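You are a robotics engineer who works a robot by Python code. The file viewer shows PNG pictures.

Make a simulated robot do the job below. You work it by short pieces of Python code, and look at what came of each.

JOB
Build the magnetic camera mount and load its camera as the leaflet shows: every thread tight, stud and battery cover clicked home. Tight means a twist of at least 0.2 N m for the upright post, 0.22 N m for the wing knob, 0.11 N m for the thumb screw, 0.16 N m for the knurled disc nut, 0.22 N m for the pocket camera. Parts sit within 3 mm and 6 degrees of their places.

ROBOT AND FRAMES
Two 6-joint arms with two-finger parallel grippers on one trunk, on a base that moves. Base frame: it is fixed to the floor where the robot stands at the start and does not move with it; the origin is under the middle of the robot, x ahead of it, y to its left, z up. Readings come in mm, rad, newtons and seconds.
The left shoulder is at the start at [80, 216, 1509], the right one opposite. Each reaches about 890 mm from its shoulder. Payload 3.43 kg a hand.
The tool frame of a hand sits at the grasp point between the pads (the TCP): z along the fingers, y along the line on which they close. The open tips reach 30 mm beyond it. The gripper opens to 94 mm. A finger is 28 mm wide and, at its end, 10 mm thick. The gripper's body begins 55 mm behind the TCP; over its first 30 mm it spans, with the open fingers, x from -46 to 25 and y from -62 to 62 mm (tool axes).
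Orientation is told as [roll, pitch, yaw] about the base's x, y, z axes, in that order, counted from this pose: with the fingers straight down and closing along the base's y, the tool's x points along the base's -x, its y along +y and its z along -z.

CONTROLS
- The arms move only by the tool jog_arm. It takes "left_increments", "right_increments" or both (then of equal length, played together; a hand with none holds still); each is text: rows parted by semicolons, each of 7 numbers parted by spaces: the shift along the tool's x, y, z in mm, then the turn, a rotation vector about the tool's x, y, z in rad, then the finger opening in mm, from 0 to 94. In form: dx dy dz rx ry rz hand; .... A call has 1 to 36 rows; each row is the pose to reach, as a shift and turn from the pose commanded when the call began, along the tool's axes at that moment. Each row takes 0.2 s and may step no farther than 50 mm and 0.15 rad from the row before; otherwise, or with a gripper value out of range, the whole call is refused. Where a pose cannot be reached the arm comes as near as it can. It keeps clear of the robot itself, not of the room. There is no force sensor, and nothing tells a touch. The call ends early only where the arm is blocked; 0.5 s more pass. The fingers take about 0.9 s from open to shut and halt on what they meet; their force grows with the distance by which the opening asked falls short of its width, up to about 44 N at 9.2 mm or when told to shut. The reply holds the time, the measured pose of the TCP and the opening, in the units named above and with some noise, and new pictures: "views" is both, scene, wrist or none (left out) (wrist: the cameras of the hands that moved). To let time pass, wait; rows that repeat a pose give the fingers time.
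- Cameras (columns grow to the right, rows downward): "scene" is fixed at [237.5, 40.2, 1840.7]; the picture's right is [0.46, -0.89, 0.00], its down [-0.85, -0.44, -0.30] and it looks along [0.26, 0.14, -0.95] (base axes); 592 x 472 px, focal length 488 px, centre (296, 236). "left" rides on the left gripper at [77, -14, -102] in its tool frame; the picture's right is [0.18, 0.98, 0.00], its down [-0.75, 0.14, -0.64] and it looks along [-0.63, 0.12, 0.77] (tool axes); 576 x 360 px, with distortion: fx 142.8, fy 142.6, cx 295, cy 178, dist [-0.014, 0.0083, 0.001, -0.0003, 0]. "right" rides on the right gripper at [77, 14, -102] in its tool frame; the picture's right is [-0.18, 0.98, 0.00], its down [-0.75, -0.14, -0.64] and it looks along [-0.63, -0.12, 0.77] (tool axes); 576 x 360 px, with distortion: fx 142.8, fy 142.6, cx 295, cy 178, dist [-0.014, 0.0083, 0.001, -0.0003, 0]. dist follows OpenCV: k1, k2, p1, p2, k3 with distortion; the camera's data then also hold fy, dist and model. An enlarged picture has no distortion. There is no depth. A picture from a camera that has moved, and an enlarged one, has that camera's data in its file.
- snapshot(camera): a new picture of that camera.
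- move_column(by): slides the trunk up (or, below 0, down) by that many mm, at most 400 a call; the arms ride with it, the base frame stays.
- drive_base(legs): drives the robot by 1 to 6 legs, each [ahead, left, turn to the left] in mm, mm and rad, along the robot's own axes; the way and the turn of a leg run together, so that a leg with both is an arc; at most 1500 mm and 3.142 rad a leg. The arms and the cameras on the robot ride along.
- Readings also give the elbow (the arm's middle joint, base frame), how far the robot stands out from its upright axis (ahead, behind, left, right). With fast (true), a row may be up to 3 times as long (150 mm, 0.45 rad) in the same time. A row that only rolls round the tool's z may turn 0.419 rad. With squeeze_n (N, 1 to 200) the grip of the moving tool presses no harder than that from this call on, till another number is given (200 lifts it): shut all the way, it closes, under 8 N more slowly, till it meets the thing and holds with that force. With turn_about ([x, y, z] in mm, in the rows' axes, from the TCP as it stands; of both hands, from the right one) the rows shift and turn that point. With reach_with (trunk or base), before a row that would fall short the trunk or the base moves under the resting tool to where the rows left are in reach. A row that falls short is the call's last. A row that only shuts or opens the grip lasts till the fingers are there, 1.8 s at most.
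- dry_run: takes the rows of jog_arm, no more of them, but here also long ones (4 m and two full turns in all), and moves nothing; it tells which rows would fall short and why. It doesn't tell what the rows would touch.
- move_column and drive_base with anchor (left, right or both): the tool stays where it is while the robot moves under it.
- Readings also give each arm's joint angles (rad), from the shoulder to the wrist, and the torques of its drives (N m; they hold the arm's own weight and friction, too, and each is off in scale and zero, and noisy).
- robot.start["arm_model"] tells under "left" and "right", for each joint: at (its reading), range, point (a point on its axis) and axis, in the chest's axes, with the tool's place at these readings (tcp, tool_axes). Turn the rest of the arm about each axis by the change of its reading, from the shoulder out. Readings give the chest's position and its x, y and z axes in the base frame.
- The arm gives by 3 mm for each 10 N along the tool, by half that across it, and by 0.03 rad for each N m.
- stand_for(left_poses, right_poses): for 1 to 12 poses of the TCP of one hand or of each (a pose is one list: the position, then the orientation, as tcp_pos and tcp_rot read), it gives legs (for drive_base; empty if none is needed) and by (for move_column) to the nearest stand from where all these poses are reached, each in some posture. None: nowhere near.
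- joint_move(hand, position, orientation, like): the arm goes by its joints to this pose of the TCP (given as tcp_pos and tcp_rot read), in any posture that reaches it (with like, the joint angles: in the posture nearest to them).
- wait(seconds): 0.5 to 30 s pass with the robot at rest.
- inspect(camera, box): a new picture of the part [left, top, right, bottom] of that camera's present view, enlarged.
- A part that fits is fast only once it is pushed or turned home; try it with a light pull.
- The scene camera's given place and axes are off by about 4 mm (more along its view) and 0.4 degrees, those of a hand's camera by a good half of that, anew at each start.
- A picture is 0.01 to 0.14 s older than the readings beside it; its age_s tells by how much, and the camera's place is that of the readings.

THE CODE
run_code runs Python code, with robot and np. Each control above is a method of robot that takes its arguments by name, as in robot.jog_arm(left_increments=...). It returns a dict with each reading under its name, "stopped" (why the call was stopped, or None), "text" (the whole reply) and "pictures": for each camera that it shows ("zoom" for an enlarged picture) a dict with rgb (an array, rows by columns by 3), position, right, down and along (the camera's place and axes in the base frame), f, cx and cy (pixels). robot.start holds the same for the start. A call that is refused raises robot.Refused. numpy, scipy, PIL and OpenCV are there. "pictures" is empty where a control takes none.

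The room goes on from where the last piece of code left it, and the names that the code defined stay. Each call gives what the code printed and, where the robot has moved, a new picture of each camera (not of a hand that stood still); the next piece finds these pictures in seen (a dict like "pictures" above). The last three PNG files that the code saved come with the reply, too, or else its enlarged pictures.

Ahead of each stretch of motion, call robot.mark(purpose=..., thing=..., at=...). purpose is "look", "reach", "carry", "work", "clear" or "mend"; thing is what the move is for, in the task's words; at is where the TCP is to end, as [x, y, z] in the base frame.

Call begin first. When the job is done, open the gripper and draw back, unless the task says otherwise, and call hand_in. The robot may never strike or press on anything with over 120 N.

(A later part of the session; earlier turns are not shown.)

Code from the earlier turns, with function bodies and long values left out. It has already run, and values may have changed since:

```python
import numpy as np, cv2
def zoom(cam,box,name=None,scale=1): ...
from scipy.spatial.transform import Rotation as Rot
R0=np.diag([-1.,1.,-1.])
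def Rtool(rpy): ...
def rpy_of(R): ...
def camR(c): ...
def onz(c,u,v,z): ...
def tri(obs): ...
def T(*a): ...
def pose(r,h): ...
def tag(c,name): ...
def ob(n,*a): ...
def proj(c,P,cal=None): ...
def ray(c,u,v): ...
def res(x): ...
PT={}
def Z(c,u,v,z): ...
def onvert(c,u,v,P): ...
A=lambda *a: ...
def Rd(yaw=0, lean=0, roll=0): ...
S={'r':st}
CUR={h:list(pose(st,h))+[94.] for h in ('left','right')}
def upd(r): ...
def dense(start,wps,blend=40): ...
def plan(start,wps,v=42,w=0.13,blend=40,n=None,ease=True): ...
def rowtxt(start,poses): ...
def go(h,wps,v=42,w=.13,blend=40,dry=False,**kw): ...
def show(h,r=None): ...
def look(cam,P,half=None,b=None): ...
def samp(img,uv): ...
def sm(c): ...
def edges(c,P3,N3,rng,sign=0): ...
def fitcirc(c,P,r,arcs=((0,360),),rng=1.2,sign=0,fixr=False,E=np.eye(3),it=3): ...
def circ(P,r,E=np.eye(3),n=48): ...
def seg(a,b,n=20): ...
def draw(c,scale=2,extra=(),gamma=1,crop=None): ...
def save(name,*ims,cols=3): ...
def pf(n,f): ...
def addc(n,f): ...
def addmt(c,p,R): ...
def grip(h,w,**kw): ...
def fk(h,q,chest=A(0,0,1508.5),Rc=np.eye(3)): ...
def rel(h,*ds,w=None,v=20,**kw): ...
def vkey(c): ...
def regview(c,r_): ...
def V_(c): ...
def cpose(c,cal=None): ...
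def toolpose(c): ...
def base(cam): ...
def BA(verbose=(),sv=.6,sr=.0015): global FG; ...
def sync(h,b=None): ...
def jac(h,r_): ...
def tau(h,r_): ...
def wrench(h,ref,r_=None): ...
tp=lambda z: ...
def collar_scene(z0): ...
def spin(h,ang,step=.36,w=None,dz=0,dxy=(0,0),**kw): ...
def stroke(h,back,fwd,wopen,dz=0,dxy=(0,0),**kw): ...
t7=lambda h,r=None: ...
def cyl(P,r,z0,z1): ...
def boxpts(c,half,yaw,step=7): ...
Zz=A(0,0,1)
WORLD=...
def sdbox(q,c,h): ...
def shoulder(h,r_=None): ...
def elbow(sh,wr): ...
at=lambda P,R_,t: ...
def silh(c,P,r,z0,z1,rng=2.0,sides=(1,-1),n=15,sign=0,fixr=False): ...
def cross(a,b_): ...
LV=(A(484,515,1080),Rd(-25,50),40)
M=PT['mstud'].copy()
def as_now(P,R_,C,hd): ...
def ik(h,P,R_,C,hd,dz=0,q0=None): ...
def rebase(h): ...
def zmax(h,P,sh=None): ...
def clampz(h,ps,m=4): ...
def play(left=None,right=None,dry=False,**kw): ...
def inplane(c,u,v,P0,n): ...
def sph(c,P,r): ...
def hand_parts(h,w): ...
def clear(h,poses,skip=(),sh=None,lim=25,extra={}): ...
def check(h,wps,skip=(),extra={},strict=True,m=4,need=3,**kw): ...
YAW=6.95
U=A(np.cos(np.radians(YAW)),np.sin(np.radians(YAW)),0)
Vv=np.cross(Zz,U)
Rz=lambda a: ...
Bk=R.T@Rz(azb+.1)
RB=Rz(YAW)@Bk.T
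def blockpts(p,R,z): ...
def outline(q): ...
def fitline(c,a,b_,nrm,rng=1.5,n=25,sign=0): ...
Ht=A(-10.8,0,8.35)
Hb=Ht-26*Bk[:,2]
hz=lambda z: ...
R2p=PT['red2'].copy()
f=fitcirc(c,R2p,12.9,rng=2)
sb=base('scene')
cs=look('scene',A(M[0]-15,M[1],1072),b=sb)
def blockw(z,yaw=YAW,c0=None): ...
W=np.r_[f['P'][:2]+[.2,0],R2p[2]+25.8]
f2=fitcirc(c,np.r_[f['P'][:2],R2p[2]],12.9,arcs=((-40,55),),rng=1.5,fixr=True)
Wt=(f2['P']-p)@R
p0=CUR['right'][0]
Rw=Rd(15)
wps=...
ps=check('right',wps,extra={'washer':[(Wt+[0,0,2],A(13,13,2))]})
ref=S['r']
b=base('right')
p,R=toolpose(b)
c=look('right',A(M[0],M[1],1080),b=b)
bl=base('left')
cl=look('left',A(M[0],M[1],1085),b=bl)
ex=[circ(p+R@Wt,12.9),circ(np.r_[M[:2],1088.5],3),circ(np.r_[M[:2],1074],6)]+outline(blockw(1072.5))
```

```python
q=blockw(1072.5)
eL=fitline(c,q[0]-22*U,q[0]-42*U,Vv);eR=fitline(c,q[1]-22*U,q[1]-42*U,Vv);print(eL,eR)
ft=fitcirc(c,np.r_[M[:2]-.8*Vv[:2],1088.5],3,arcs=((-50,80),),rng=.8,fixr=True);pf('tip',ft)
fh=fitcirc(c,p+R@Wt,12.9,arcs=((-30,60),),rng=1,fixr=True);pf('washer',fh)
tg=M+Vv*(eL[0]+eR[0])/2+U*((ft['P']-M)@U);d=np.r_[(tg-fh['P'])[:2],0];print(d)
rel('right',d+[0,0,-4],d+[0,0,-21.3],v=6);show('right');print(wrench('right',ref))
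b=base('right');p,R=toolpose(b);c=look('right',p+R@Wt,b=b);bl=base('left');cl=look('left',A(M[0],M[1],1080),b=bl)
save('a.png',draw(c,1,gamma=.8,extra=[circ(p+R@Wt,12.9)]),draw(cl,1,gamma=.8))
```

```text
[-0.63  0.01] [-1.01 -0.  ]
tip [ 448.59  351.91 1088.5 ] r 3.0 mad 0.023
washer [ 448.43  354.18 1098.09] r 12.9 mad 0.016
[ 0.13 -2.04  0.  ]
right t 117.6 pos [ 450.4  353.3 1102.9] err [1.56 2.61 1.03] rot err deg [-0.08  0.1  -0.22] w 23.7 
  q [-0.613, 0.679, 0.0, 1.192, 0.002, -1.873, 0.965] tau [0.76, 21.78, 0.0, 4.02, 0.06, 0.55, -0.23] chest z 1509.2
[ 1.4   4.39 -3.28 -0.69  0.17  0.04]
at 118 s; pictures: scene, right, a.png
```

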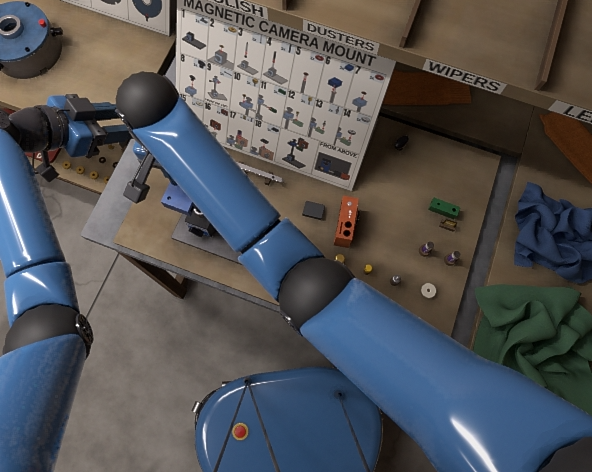

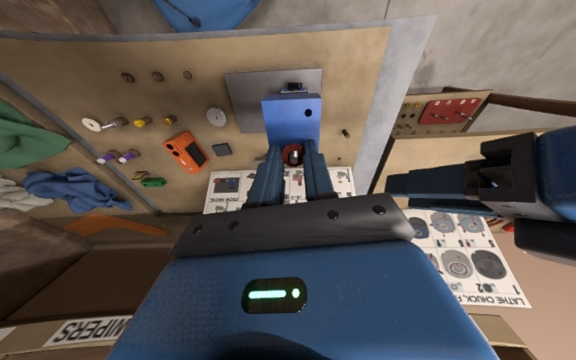

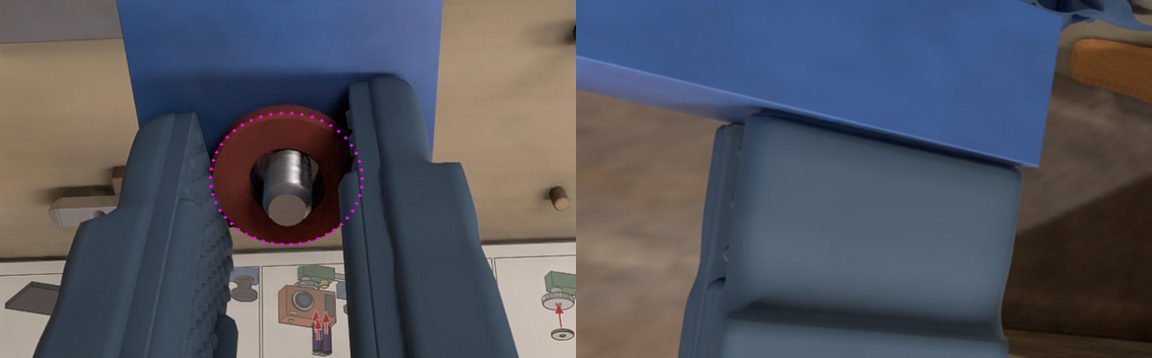

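```python
robot.mark(purpose='clear',thing='second red washer',at=[490,340,1125])
grip('right',44)
WORLD['washer2']=cyl(M,13,1072,1076)
sb=base('scene');Sk=look('scene',A(800,75,870),b=sb)
save('a.png',draw(Sk,2,gamma=.5,extra=[circ(A(800,62,851.5),9),seg(A(653.6,112,851.5),A(653.6,112,851.5)+200*U,40)]))
b=base('right');p,R=toolpose(b);c=tag(zoom('right',[150,130,440,290]),'right');save('b.png',draw(c,2,gamma=.7,extra=[seg(p+R@A(25,-62,z),p+R@A(25,62,z),32) for z in (-55,-70,-85)]))
```

```text
at 118 s; pictures: scene, right, a.png, b.png
```

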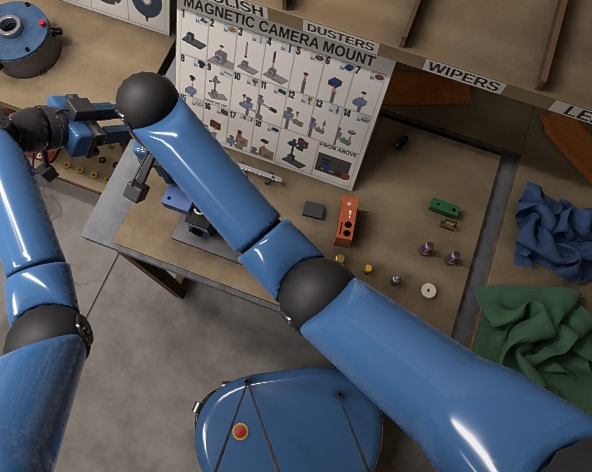

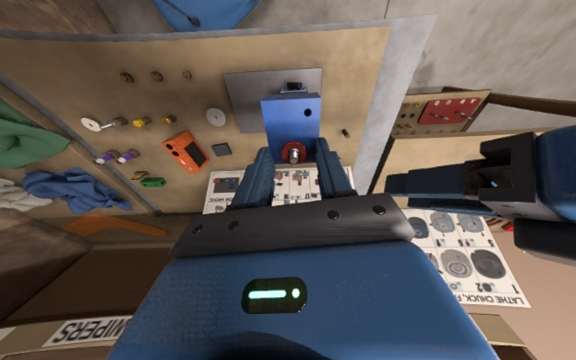

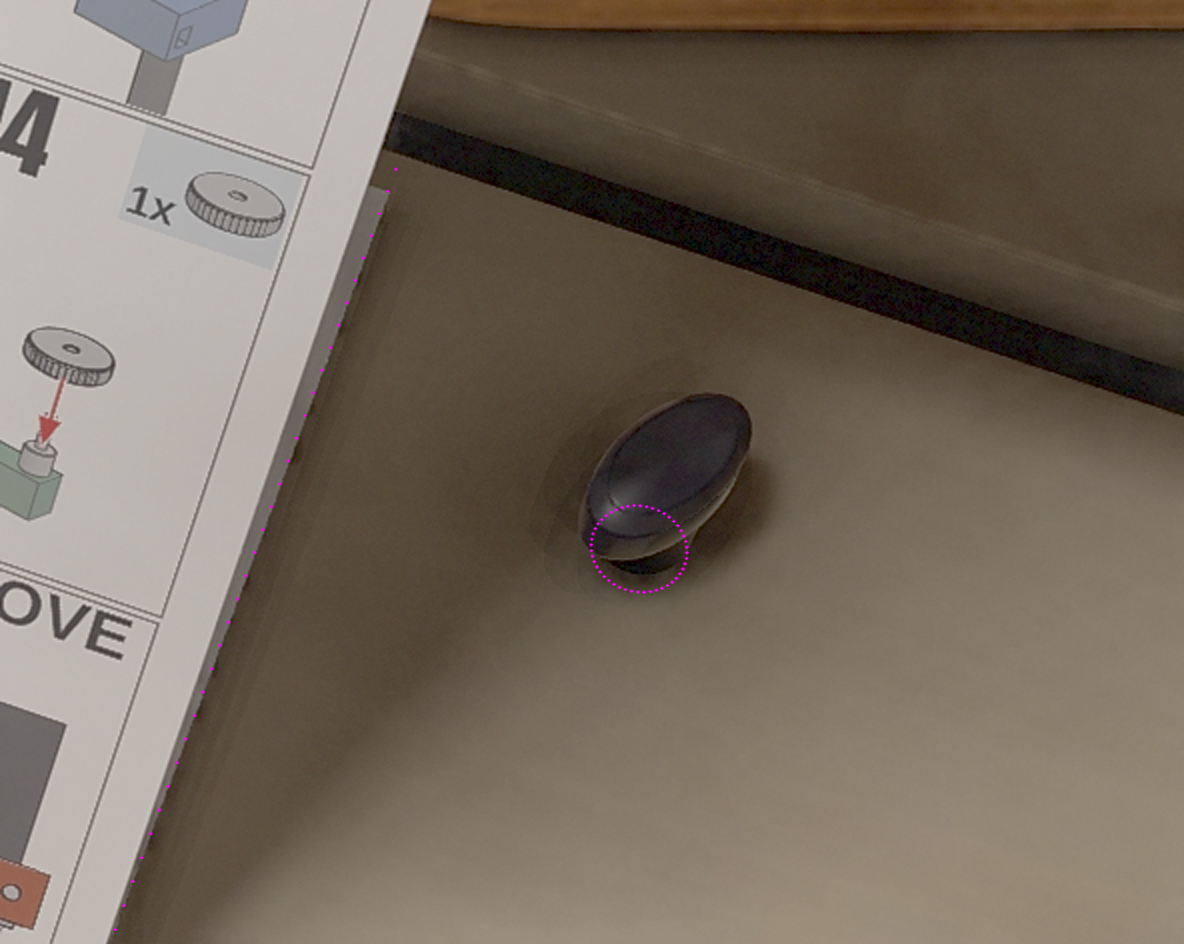

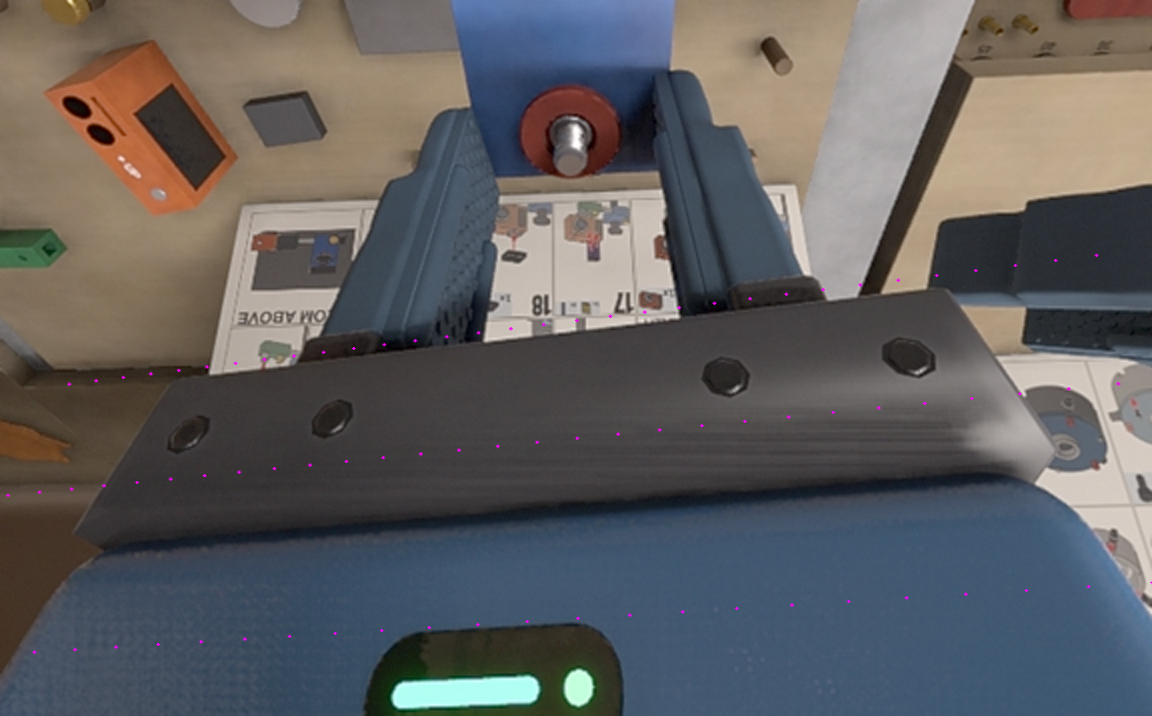

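```python
def hand_parts(h,w):
    cy=-14 if h=='left' else 14;hw=max(47,w/2+16)
    return {'finger':[(A(0,s*(w/2+5.5),17),A(14,5.5,13)) for s in (1,-1)]+[(A(0,s*(w/2+8),-25),A(15,9,30)) for s in (1,-1)],
     'body':[(A(0,0,-63),A(25,hw,8)),(A(0,0,-90),A(25,47,20)),(A(-35,0,-88),A(11,25,20)),(A(0,0,-140),A(35,35,32))],'cam':[(A(87,cy,-110),A(23,20,23)),(A(62,cy,-132),A(30,10,16))]}
fk_=fitcirc(Sk,A(803.7,62.5,851.5),9,arcs=((170,240),),rng=1.5,fixr=True,sign=1);pf('stem',fk_)
K=fk_['P'];Kt=onvert(Sk,668,463,K);print('top',Kt)
# outline of the top face
pts=np.array([Z(Sk,u,v,Kt[2]-2) for u,v in ((587,510),(600,536),(640,532),(690,508),(730,470),(751,430),(740,400),(710,394),(670,406),(630,434),(600,472))])
el=cv2.fitEllipse(pts[:,:2].astype(np.float32));print(el)
WORLD['knob']=boxpts(np.r_[K[:2],874],A(21,10,7),-22,4);WORLD['backbench']=np.array([A(868,100,0)+Vv*a+U*d+Zz*z for a in np.linspace(-300,100,41) for d,z in ((0,860),(0,880),(15,880),(40,890))])
print(shoulder('right'),ik('right',A(K[0],K[1],893),Rd(-22),S['r']['chest position'][:2],34.85,-140),ik('left',*LV[:2],S['r']['chest position'][:2],34.85,-140))
```

```text
stem [803.48  63.17 851.5 ] r 9.0 mad 0.022
top [803.45  63.74 877.79]
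((804.4427490234375, 63.562652587890625), (18.056598663330078, 39.2805290222168), 69.72706604003906)
[ 255.14 -181.63 1509.1 ] q [ 0.19  0.79  0.77 -0.   -1.56  0.8 ] D 658 margin 0.44 (j6) q [ 0.28  0.59  1.5   0.85 -1.73 -1.02] D 550 margin 0.28 (j6)
at 118 s; pictures: none, as the robot has not moved
```

```python
K=A(803.8,63.3,0);Rk=Rd(-20.3)
th=np.linspace(0,2*np.pi,30,endpoint=False)
WORLD['knob']=np.concatenate([np.c_[20*np.cos(th),10*np.sin(th),np.full(30,z)]@Rz(-20.3).T+K for z in (866,872,878)])
p0=CUR['right'][0]
wps=[(p0+A(8,0,28),Rw,48,14),(A(530,300,1120),Rd(8),54,50),(A(690,40,1040),Rk,60)]
ps=check('right',wps)
robot.mark(purpose='reach',thing='wing knob',at=[K[0],K[1],892])
play(right=ps)
r=upd(robot.move_column(by=-140,anchor='left'));CUR['right'][0]=CUR['right'][0]+[0,0,-140];show('right');show('left')
wps=[(A(760,56,901),Rk,60,20),(A(K[0],K[1],901),Rk,56)]
ps=check('right',wps,v=28)
play(right=ps);show('right')
b=base('right');p,R=toolpose(b);Rk1=look('right',np.r_[K[:2],870],b=b)
ex=[np.c_[20*np.cos(th),10*np.sin(th),np.full(30,874)]@Rz(-20.3).T+K,circ(np.r_[K[:2],851.5],9)]
save('a.png',draw(Rk1,2,gamma=.5,extra=ex))
```

```text
clearance (55 rows): {('post', 'finger'): (9.3, 5), ('blue', 'finger'): (3.6, 0), ('washer2', 'finger'): (7.1, 0)}
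every row is in reach
right t 124.0 pos [689.6  41.  899.7] err [-0.4  1.  -0.3] rot err deg [ 0.29 -0.05  0.07] w 60.1 
  q [0.133, 0.394, 0.0, 1.466, 0.002, -1.857, 0.831] tau [0.31, 17.17, 0.12, 4.73, -0.02, 0.4, -0.17] chest z 1371.9
left t 124.0 pos [ 486.   515.2 1082.7] err [0.4 0.4 1.5] rot err deg [0. 0. 0.] w 40.1 
  q [0.276, 0.597, 0.0, 1.485, 0.846, -1.721, -1.028] tau [-0.59, 16.0, 0.33, 6.44, 0.87, 0.32, -0.07] chest z 1371.9
clearance (16 rows): {('leaflet', 'body'): (13.5, 14), ('leaflet', 'finger'): (19.8, 15), ('shelf', 'forearm'): (8.7, 15), ('knob', 'finger'): (5.9, 9), ('leaflet', 'cam'): (-3.2, 15)}
every row is in reach
Traceback (most recent call last):
  File "code64", line 12, in <module>
    ps=check('right',wps,v=28)
  File "code54", line 23, in check
    if strict and d<need: raise RuntimeError('too close')
                          ^^^^^^^^^^^^^^^^^^^^^^^^^^^^^^^
RuntimeError: too close
at 124 s; pictures: scene, right
```

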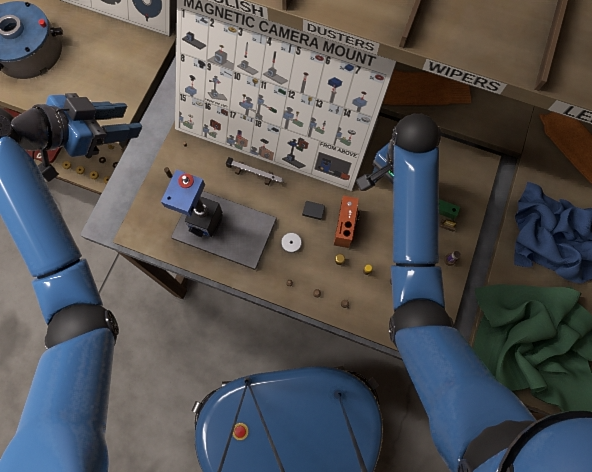

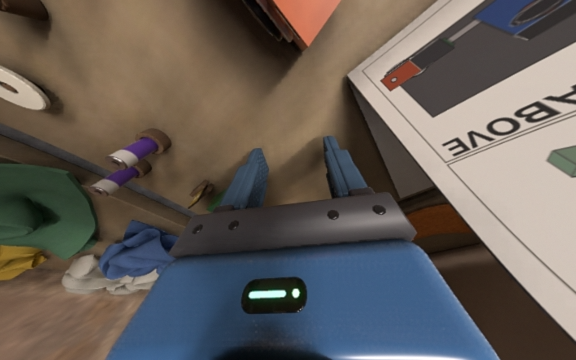

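```python
Rk=Rd(-8)
wps=[(A(755,52,894),Rk,58,20),(A(K[0],K[1],893),Rk,50)]
ps=check('right',wps,v=28)
play(right=ps);show('right')
b=base('right');p,R=toolpose(b);Rk1=look('right',np.r_[K[:2],870],b=b)
ell=lambda K,yaw,z,a=20,b_=10:np.c_[a*np.cos(th),b_*np.sin(th),np.full(30,z)]@Rz(yaw).T+A(K[0],K[1],0)
ex=[ell(K,-20.3,874),circ(np.r_[K[:2],851.5],9)]
save('a.png',draw(Rk1,2,gamma=.5,extra=ex))
```

```text
clearance (16 rows): {('leaflet', 'body'): (14.8, 15), ('leaflet', 'finger'): (22.2, 15), ('shelf', 'forearm'): (15.4, 15), ('knob', 'finger'): (7.0, 10), ('leaflet', 'cam'): (11.9, 15)}
every row is in reach
right t 125.7 pos [803.2  63.9 893.7] err [-0.6  0.6  0.7] rot err deg [ 0.25  0.14 -0.14] w 50.2 
  q [0.187, 0.794, 0.0, 0.75, 0.003, -1.545, 0.562] tau [0.28, 24.59, 0.13, 4.65, -0.01, 0.34, -0.13] chest z 1371.9
at 126 s; pictures: scene, right, a.png
```

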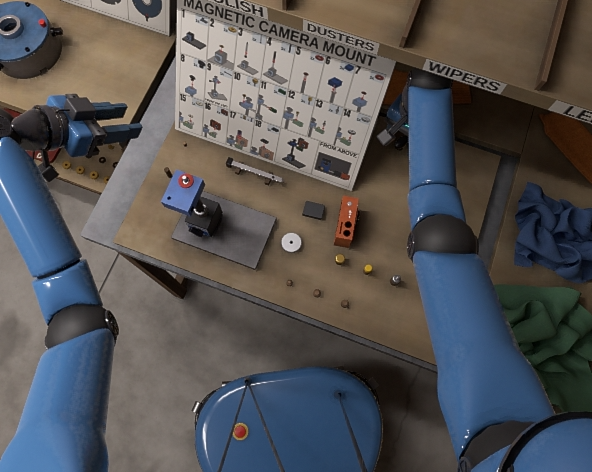

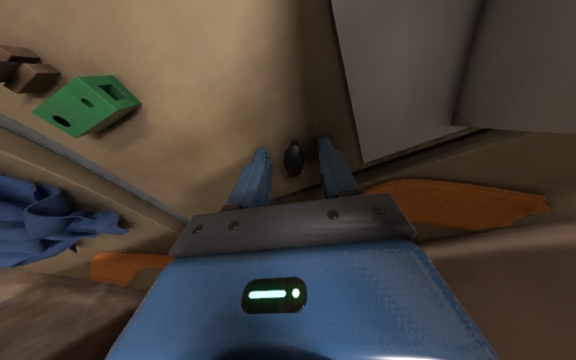

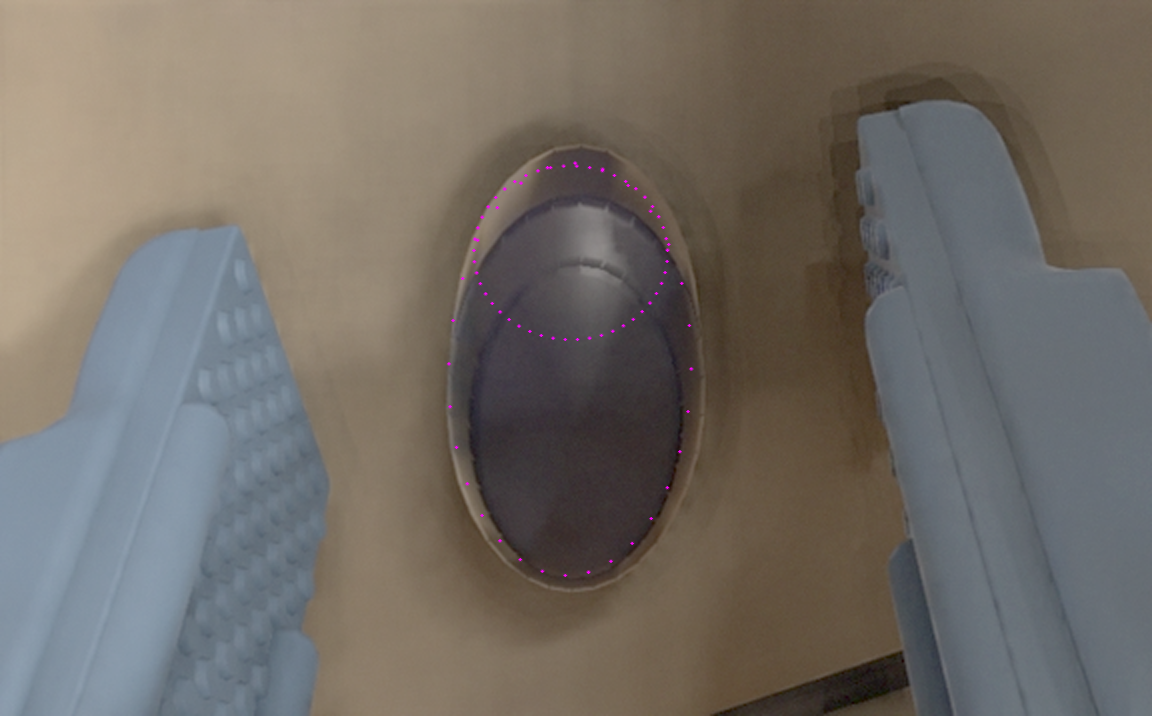

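```python
grip('right',0,squeeze_n=200);show('right')
b=base('right');p,R=toolpose(b);Rk2=look('right',np.r_[K[:2],870],b=b)
Kb=(np.r_[K[:2],851.5]-p)@R;print('knob foot in tool',Kb)
save('a.png',draw(Rk2,2,gamma=.5,extra=[ell(K,-20.3,874),circ(np.r_[K[:2],851.5],9)]))
WORLD.pop('knob',None)
```

```text
right t 126.6 pos [803.3  63.9 893.6] err [-0.5  0.6  0.6] rot err deg [ 0.14  0.15 -0.25] w 20.1 
  q [0.187, 0.796, 0.0, 0.747, 0.003, -1.545, 0.564] tau [0.26, 23.82, 0.39, 4.28, -0.01, 0.61, -0.12] chest z 1371.9
knob foot in tool [-0.71 -0.42 42.09]
at 127 s; pictures: scene, right, a.png
```

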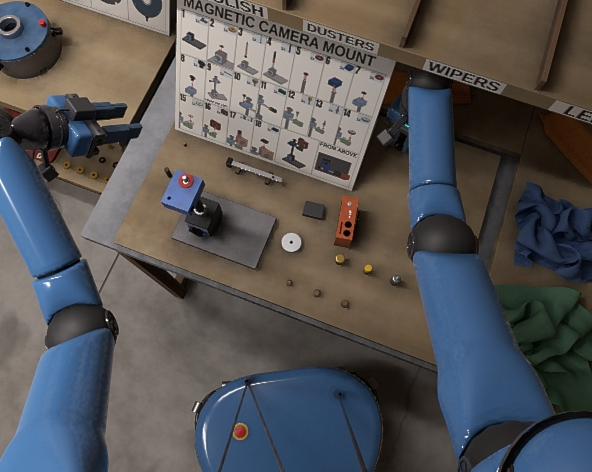

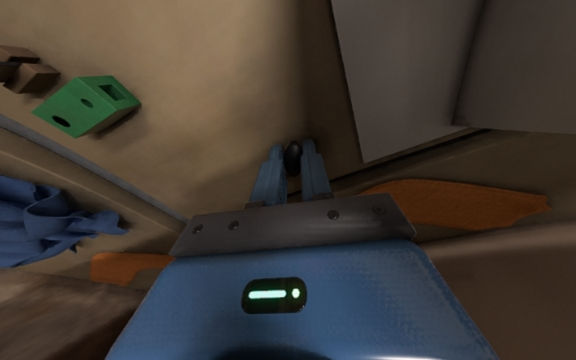

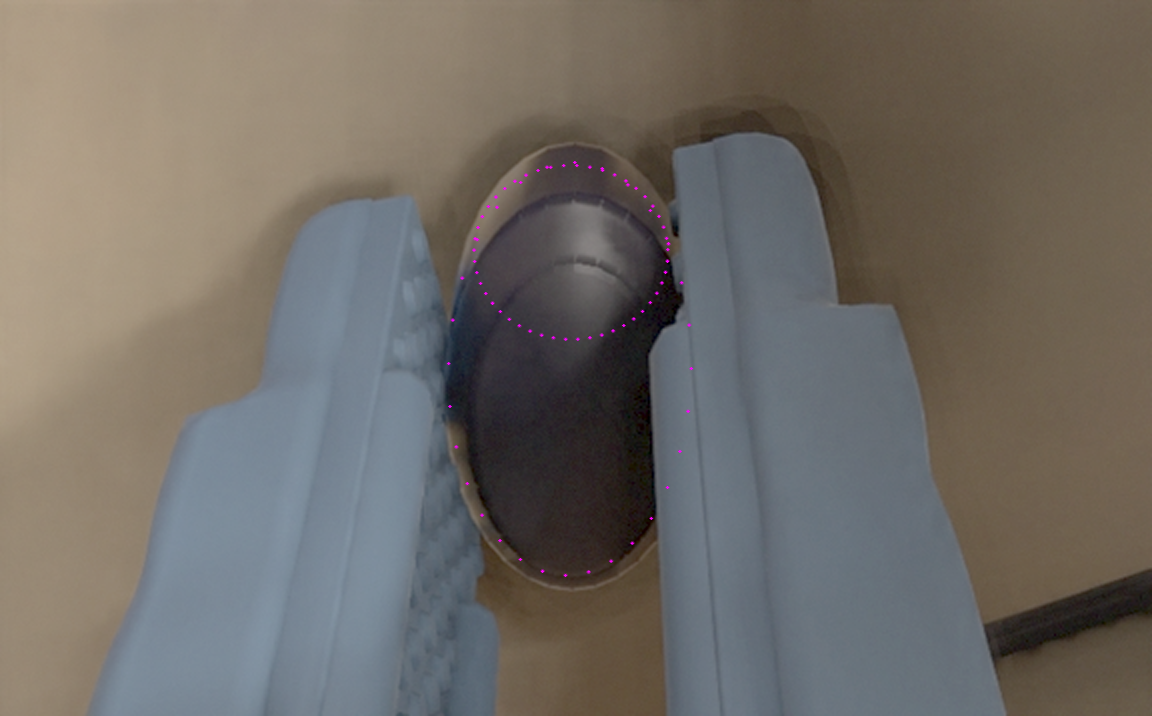

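```python
sb=base('scene');c1=look('scene',A(583,490,857),b=sb);bl=base('left');c2=look('left',A(583,490,857),b=bl)
ex=[circ(A(583.3,490,z),3.2) for z in (851.5,861.5)]
save('a.png',draw(c1,4,extra=ex,crop=(A(583,490,857),150)),draw(c2,4,extra=ex,crop=(A(583,490,857),150)))
print(clear('right',[(CUR['right'][0]+[0,0,12],Rk,20)]))
```

```text
clearance (1 rows): {('leaflet', 'body'): (14.8, 0), ('leaflet', 'cam'): (14.0, 0), ('shelf', 'forearm'): (5.2, 0)}
5.2
at 127 s; pictures: a.png
```

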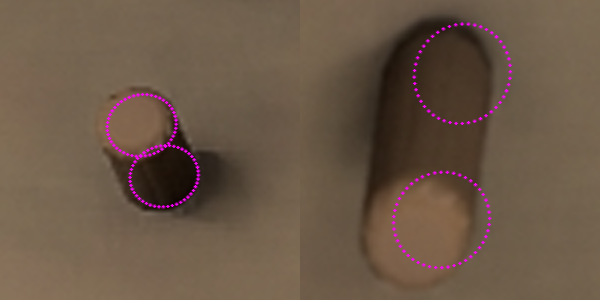

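```python
p0=CUR['right'][0];kn={'knob':[(A(0,0,28),A(21,10,14))]}
robot.mark(purpose='carry',thing='wing knob',at=[448,353,1122])
wps=[(p0+[0,0,13.5],Rk,0,1.5),(A(745,45,907),Rk,0,25),(A(680,20,935),Rd(0),0)]
ps=plan(CUR['right'],wps[:1],v=7)+plan(wps[0][:3],wps[1:],v=32)
clear('right',ps,extra=kn);play(right=ps,dry=True)
play(right=ps);show('right')
r=upd(robot.move_column(by=137,anchor='left'));rebase('right');show('right');show('left');print(r['trunk travel left (down, up)'])
sb=base('scene');c1=look('scene',np.r_[K[:2],855],b=sb);b=base('right');p,R=toolpose(b);c2=look('right',p+R@A(0,0,25),b=b)
save('a.png',draw(c1,2,crop=(np.r_[K[:2],855],179),gamma=.6),draw(c2,1,gamma=.5))
```

```text
clearance (10 rows): {('leaflet', 'body'): (14.8, 0), ('leaflet', 'cam'): (12.6, 0), ('shelf', 'forearm'): (3.9, 3)}
every row is in reach
right t 129.0 pos [680.   20.2 934.1] err [ 0.   0.2 -0.9] rot err deg [ 0.11 -0.17 -0.29] w 20.1 
  q [0.161, 0.367, 0.0, 1.62, 0.002, -1.983, 0.452] tau [0.29, 17.69, 0.24, 4.43, -0.04, 0.37, -0.22] chest z 1371.9
right t 131.6 pos [ 679.9   21.8 1071.9] err [0. 0. 0.] rot err deg [0. 0. 0.] w 20.1 
  q [0.162, 0.37, 0.0, 1.623, 0.002, -1.991, 0.452] tau [0.41, 16.91, 0.45, 4.94, -0.04, 0.13, -0.15] chest z 1505.6
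left t 131.6 pos [ 485.5  515.  1079.9] err [-0.1  0.2 -1.3] rot err deg [0. 0. 0.] w 40.1 
  q [0.276, 0.511, 0.0, 1.194, 0.841, -1.47, -1.307] tau [-0.68, 15.63, 0.43, 7.59, 0.86, -0.03, 0.05] chest z 1505.6
[-837.0, 3.0]
at 132 s; pictures: scene, right, a.png
```

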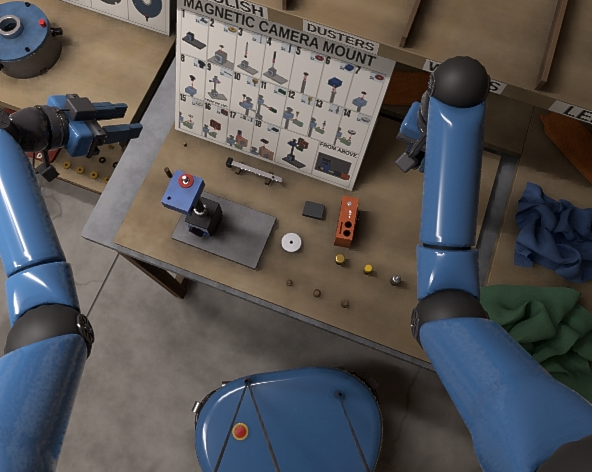

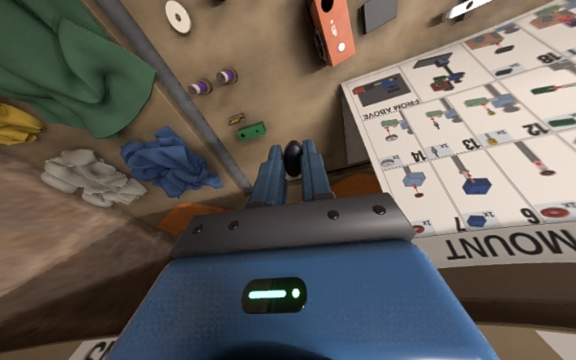

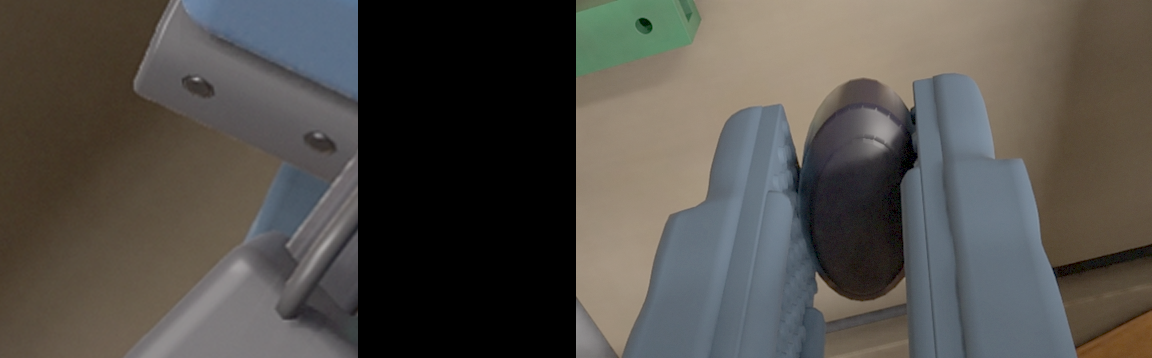

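```python
Kb=A(-.5,0,42.1);Rq=Rd(187)
wps=[(A(590,200,1110),Rd(80),0,60),(A(505,310,1142),Rd(150),0,25),(at(A(448.6,352.6,1093),Rq,Kb),Rq,0)]
ps=check('right',wps,extra=kn,w=.145)
play(right=ps);show('right');ref=S['r']
b=base('right');p,R=toolpose(b);print(p+R@Kb)
c=look('right',A(M[0],M[1],1080),b=b);bl=base('left');cl=look('left',A(M[0],M[1],1088),b=bl)
ex=[circ(p+R@Kb,9),circ(np.r_[M[:2],1088.5],3),circ(np.r_[M[:2],1076],12.9)]+outline(blockw(1072.5))
save('a.png',draw(c,2,gamma=.7,extra=ex));save('b.png',draw(cl,2,gamma=.7,extra=ex))
```

```text
clearance (84 rows): {('blue', 'knob'): (20.6, 83), ('post', 'knob'): (4.1, 83), ('washer2', 'knob'): (17.1, 83), ('post', 'finger'): (16.1, 83)}
right hand would fall short: row 23, 24 (row 23: joint 5, 6 at its end (1 is at the shoulder); short by 3.0 mm and 1.257 rad; another posture of the arm reaches the last pose; with reach_with the robot looks for a place from which the rows are in reach)
Traceback (most recent call last):
  File "code69", line 4, in <module>
    ps=check('right',wps,extra=kn,w=.145)
  File "code54", line 22, in check
    if strict and 'every row is in reach' not in r['text']: raise RuntimeError('out of reach')
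                                                            ^^^^^^^^^^^^^^^^^^^^^^^^^^^^^^^^^^
RuntimeError: out of reach
at 132 s; pictures: scene
```

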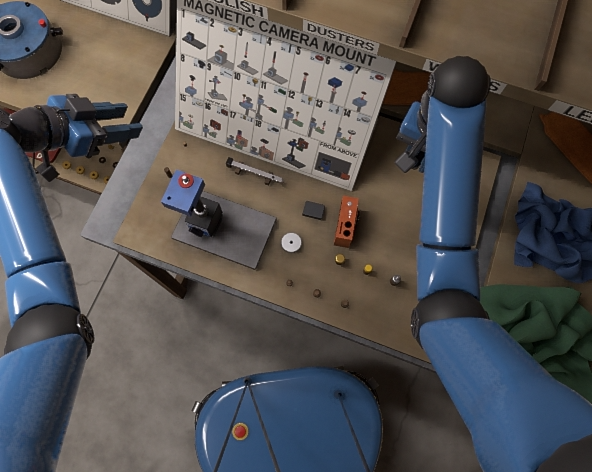

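```python
def rowtxt(start,poses):
    p0,Ra=start[0],start[1];prev=np.zeros(3);out=[]
    for p,R,w in poses:
        rv=Rot.from_matrix(Ra.T@R).as_rotvec();n=np.linalg.norm(rv)
        if n>1e-6:
            alt=rv*(1-2*np.pi/n)
            if np.linalg.norm(alt-prev)<np.linalg.norm(rv-prev): rv=alt
        prev=rv;out.append(' '.join(['%.2f'%a for a in (p-p0)@Ra]+['%.4f'%a for a in rv]+['%.1f'%np.clip(w,0,94)]))
    return '; '.join(out)
ps=check('right',wps,extra=kn,w=.14)
play(right=ps);show('right');ref=S['r']
b=base('right');p,R=toolpose(b);print(p+R@Kb)
c=look('right',A(M[0],M[1],1080),b=b);bl=base('left');cl=look('left',A(M[0],M[1],1088),b=bl)
ex=[circ(p+R@Kb,9),circ(np.r_[M[:2],1088.5],3),circ(np.r_[M[:2],1076],12.9)]+outline(blockw(1072.5))
save('a.png',draw(c,2,gamma=.7,extra=ex));save('b.png',draw(cl,2,gamma=.7,extra=ex))
```

```text
clearance (84 rows): {('blue', 'knob'): (20.6, 83), ('post', 'knob'): (4.1, 83), ('washer2', 'knob'): (17.1, 83), ('post', 'finger'): (16.1, 83)}
every row is in reach
right t 137.1 pos [ 448.5  352.8 1134.9] err [-0.6   0.14 -0.2 ] rot err deg [-0.39  0.36  0.2 ] w 20.1 
  q [-0.614, 0.703, 0.0, 1.262, 0.002, -1.974, -2.044] tau [0.56, 23.39, 0.46, 4.78, -0.13, 0.18, -0.21] chest z 1505.5
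[ 447.71  351.8  1092.86]
at 137 s; pictures: scene, right, a.png, b.png
```

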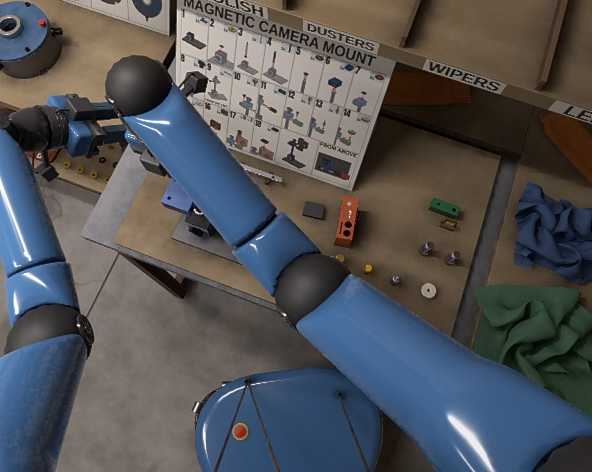

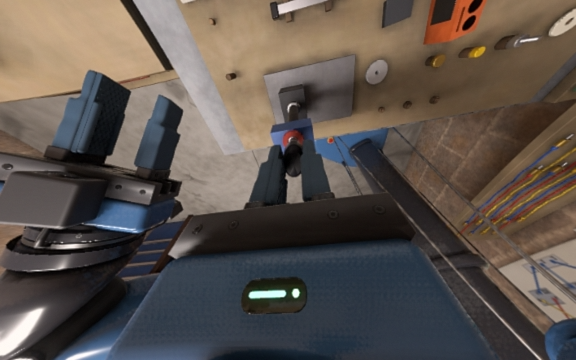

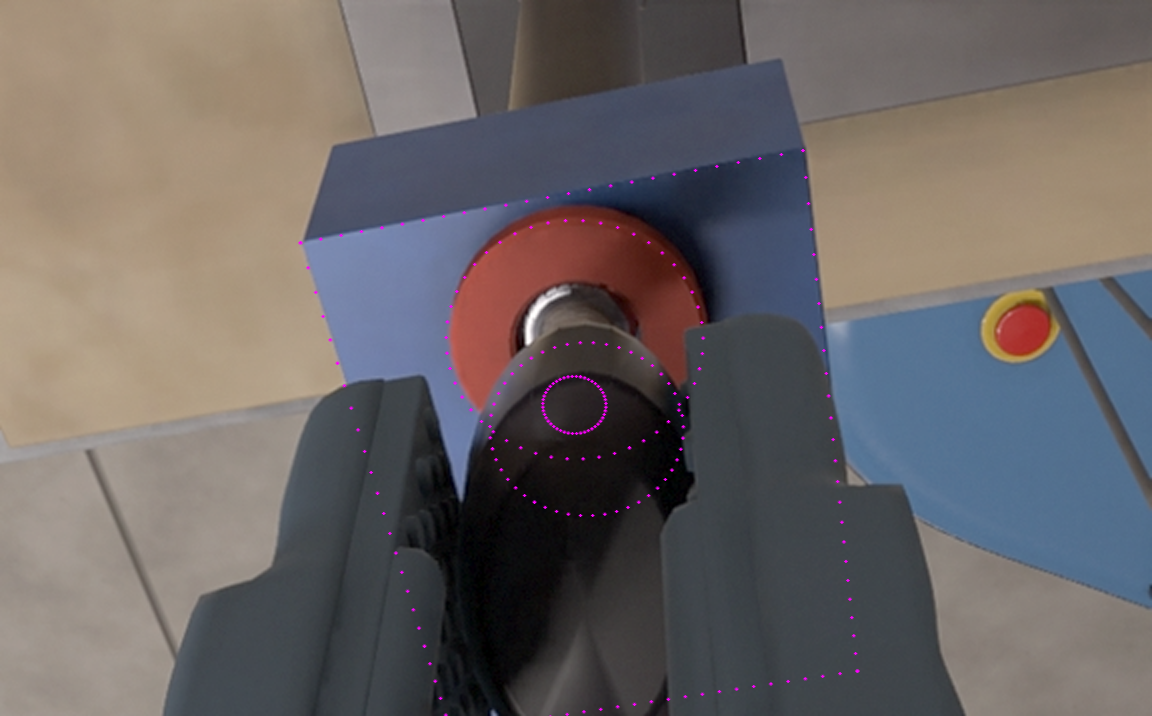

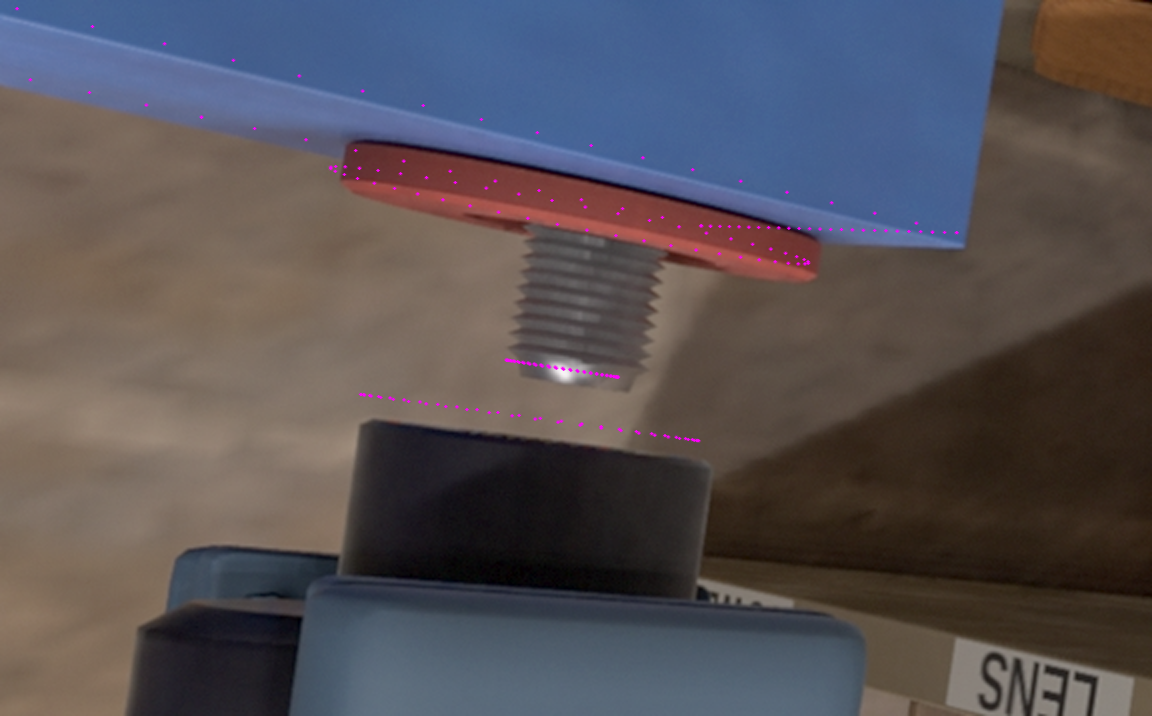

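```python
a_post=silh(cl,M,3.7,1081,1087,rng=1.2,n=40);a_st=silh(cl,p+R@Kb,9,1096,1103,rng=1.8);print(a_post,a_st)
q=blockw(1072.5);eL=fitline(c,q[0]-2*U,q[0]-13*U,Vv);eR=fitline(c,q[1]-2*U,q[1]-16*U,Vv);print(eL,eR)
kb=p+R@Kb;n2=a_post['n']
# lateral gap seen by the left camera, and the V gap seen by the right one
gl=a_post['off']-(a_st['off']+n2@(kb-M)[:2]);gv=(eL[0]+eR[0])/2-(kb-M)@Vv
d=np.linalg.solve(np.array([n2,Vv[:2]]),[gl,gv]);print(gl,gv,d)
sync('right',c);tgt=kb+np.r_[d,0]
hz=lambda z:at(np.r_[tgt[:2],z],Rq,Kb)
go('right',[(hz(1090),Rq,0,0),(hz(1083),Rq,0)],v=3.5);show('right');print(wrench('right',ref))
def knobgap():
    bl=base('left');cl=look('left',A(M[0],M[1],1085),b=bl);o,_=cpose(cl);dd=(M-o)*[1,1,0];dd/=np.linalg.norm(dd);nn=np.cross(Zz,dd)
    return cl
cl=knobgap();save('a.png',draw(cl,1,gamma=.7))
```

```text
{'n': array([0.93, 0.37]), 'd': np.float64(548.3259353957), 'off': 0.78, 'r': 3.5} {'n': array([0.93, 0.37]), 'd': np.float64(546.6821809841856), 'off': 0.74, 'r': 9.47}
[-0.18 -0.04] [-0.34 -0.03]
0.9619754611389625 0.7930898325987557 [0.68 0.88]
right sync [ 448.43  352.14 1134.96] d [-0.67 -0.52 -0.14] rot [-0.38  0.31  0.2 ]
right t 138.3 pos [ 449.2  352.8 1125.2] err [0.32 0.06 0.1 ] rot err deg [0.45 0.06 0.31] w 20.1 
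  q [-0.613, 0.689, 0.0, 1.257, 0.003, -1.941, -2.044] tau [0.9, 22.31, 0.47, 4.92, -0.04, 0.23, -0.18] chest z 1505.5
[-0.53 -3.   -0.86  0.7  -0.03 -0.03]
at 138 s; pictures: scene, right, a.png
```

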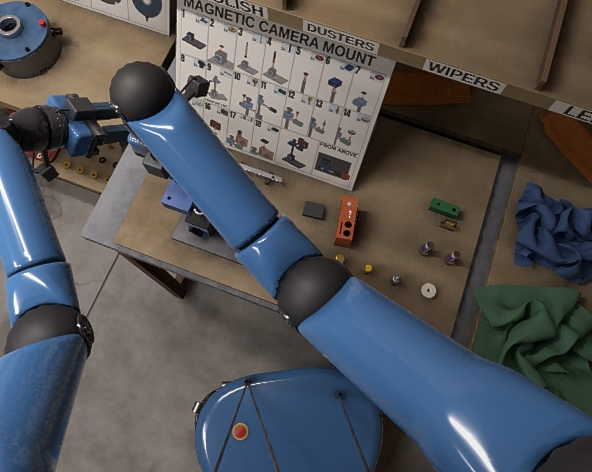

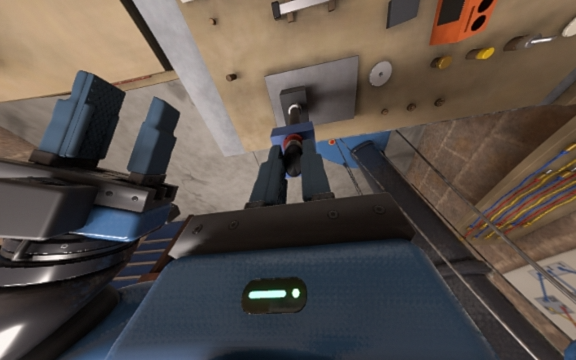

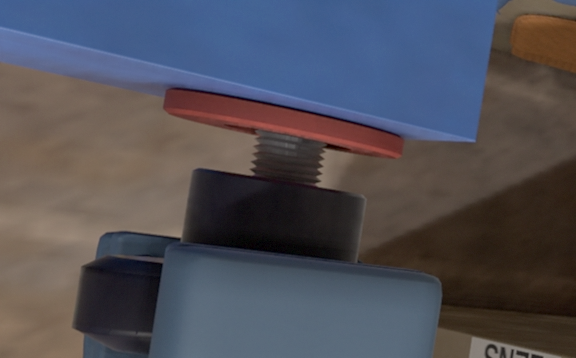

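```python
def knobgap(z0):
    bl=base('left');cl=look('left',A(M[0],M[1],1085),b=bl);o,_=cpose(cl);dd=(M-o)*[1,1,0];dd/=np.linalg.norm(dd);nn=np.cross(Zz,dd)
    c0=np.r_[M[:2],0]+.7*nn
    k=fitline(cl,c0+nn*5.5-dd*7.7+Zz*z0,c0+nn*8-dd*5+Zz*z0,Zz,rng=2,sign=-1,n=8)[0]+z0
    t=fitline(cl,c0-14*U+24.8*Vv-25*U+Zz*1073.5,c0+24.8*Vv-17*U+Zz*1073.5,Zz,rng=2,sign=1)[0]+1073.5
    print('stem foot over block top %.2f'%(k-t));return cl
go('right',[(hz(1078.5),Rq,0)],v=2.5);show('right');wv=wrench('right',ref);print(wv)
cl=knobgap(1082.5);save('a.png',draw(cl,1,gamma=.7))
```

```text
right t 139.2 pos [ 448.6  352.8 1123. ] err [-0.28  0.06  2.4 ] rot err deg [ 0.53 -0.05  0.2 ] w 20.1 
  q [-0.614, 0.688, 0.0, 1.253, 0.002, -1.932, -2.042] tau [0.54, 18.9, 0.13, 3.69, -0.03, -0.36, -0.16] chest z 1505.6
[-2.69 -7.04 -4.3   0.98 -0.25 -0.05]
stem foot over block top 9.49
at 139 s; pictures: scene, a.png
```

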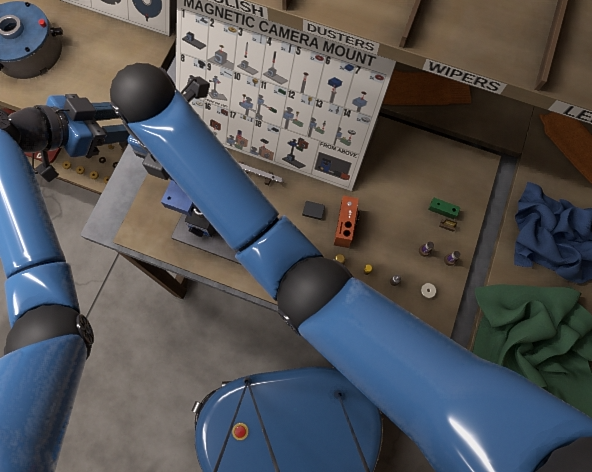

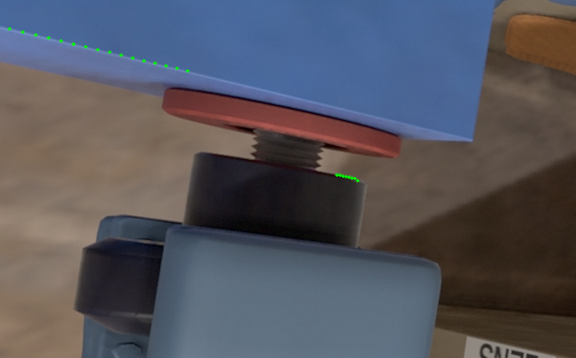

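```python
robot.mark(purpose='work',thing='wing knob',at=[448,353,1118])
z7=t7('right');spin('right',284,dz=.3);show('right');print('tau7',z7,t7('right'),wrench('right',ref))
cl=knobgap(1081.8);b=base('right');p,R=toolpose(b);c=look('right',A(M[0]-15,M[1],1080),b=b,half=40)
save('a.png',draw(cl,1,gamma=.7),draw(c,1,gamma=.7,extra=outline(blockw(1072.5))))
```

```text
right t 142.6 pos [ 447.5  352.4 1123.4] err [-1.38 -0.34  3.1 ] rot err deg [0.18 0.09 0.06] w 19.2 
  q [-0.614, 0.691, 0.0, 1.243, 0.002, -1.932, 2.915] tau [1.66, 21.1, 0.26, 4.05, -0.87, -0.08, -0.07] chest z 1505.5
tau7 -0.16 -0.07 [ 0.57 -3.46 -2.49  0.21 -0.48 -0.14]
stem foot over block top 8.53
at 143 s; pictures: scene, right, a.png
```

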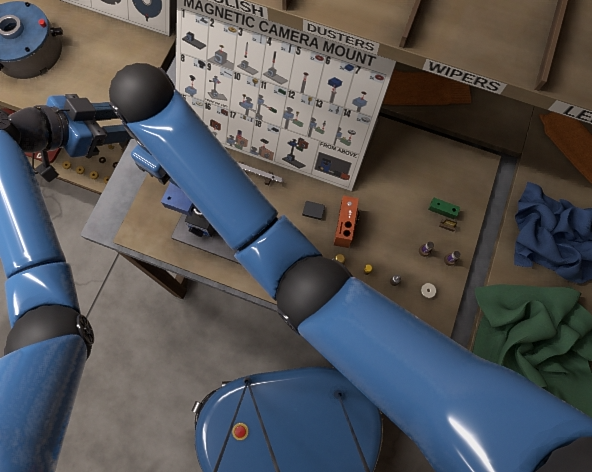

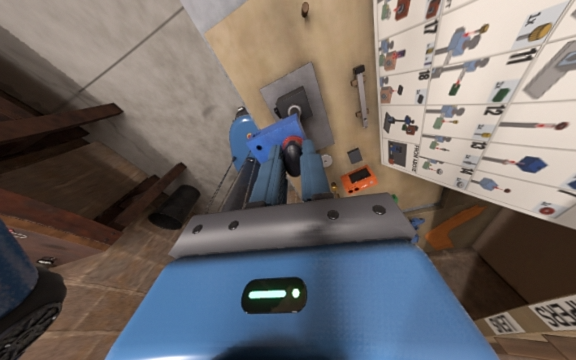

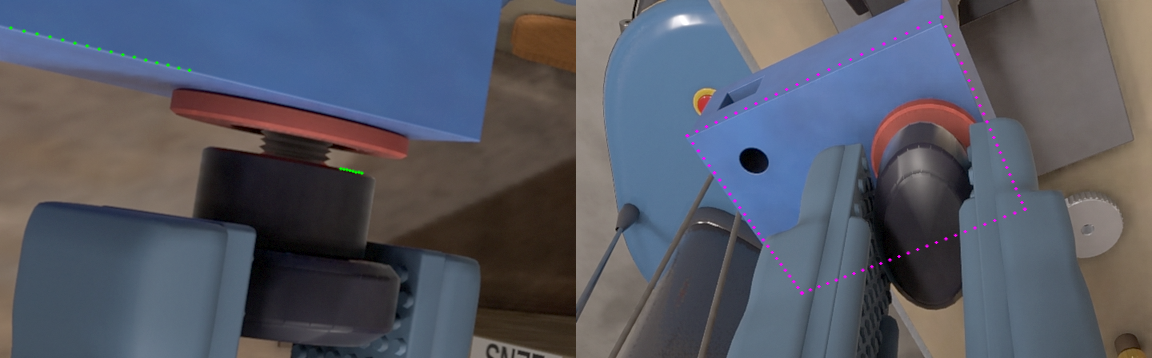

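```python
for k in range(2):
    r=stroke('right',336,336,50,dz=1.15,dxy=(.3,0) if k==0 else (0,0));show('right')
    cl=knobgap(1080.6-1.2*k)
    if t7('right')>0.05: break
b=base('right');p,R=toolpose(b);c=look('right',A(M[0]-15,M[1],1080),b=b,half=40)
save('a.png',draw(cl,1,gamma=.7),draw(c,1,gamma=.7,extra=outline(blockw(1072.5))))
```

```text
tau7 before/after -0.07 -0.09 w 20.4 wrench [ 2.32  0.28  1.29 -0.38  0.22  0.02]
right t 152.0 pos [ 448.6  353.5 1119.7] err [-0.58  0.76  0.55] rot err deg [ 0.05 -0.06 -0.29] w 20.4 
  q [-0.614, 0.688, 0.0, 1.241, 0.002, -1.927, 2.92] tau [3.72, 22.44, 0.15, 4.52, -0.88, -0.18, -0.09] chest z 1504.5
stem foot over block top 7.34
tau7 before/after -0.16 0.0 w 20.4 wrench [ 2.6   3.48 -0.42 -0.77  0.3  -0.16]
right t 162.1 pos [ 449.   352.5 1118.2] err [-0.18 -0.24  0.2 ] rot err deg [ 0.37 -0.28 -0.4 ] w 20.4 
  q [-0.616, 0.682, 0.0, 1.246, -0.002, -1.92, 2.923] tau [3.39, 23.68, 0.2, 4.71, -1.02, -0.22, 0.0] chest z 1504.0
stem foot over block top 5.99
at 162 s; pictures: scene, right, a.png
```

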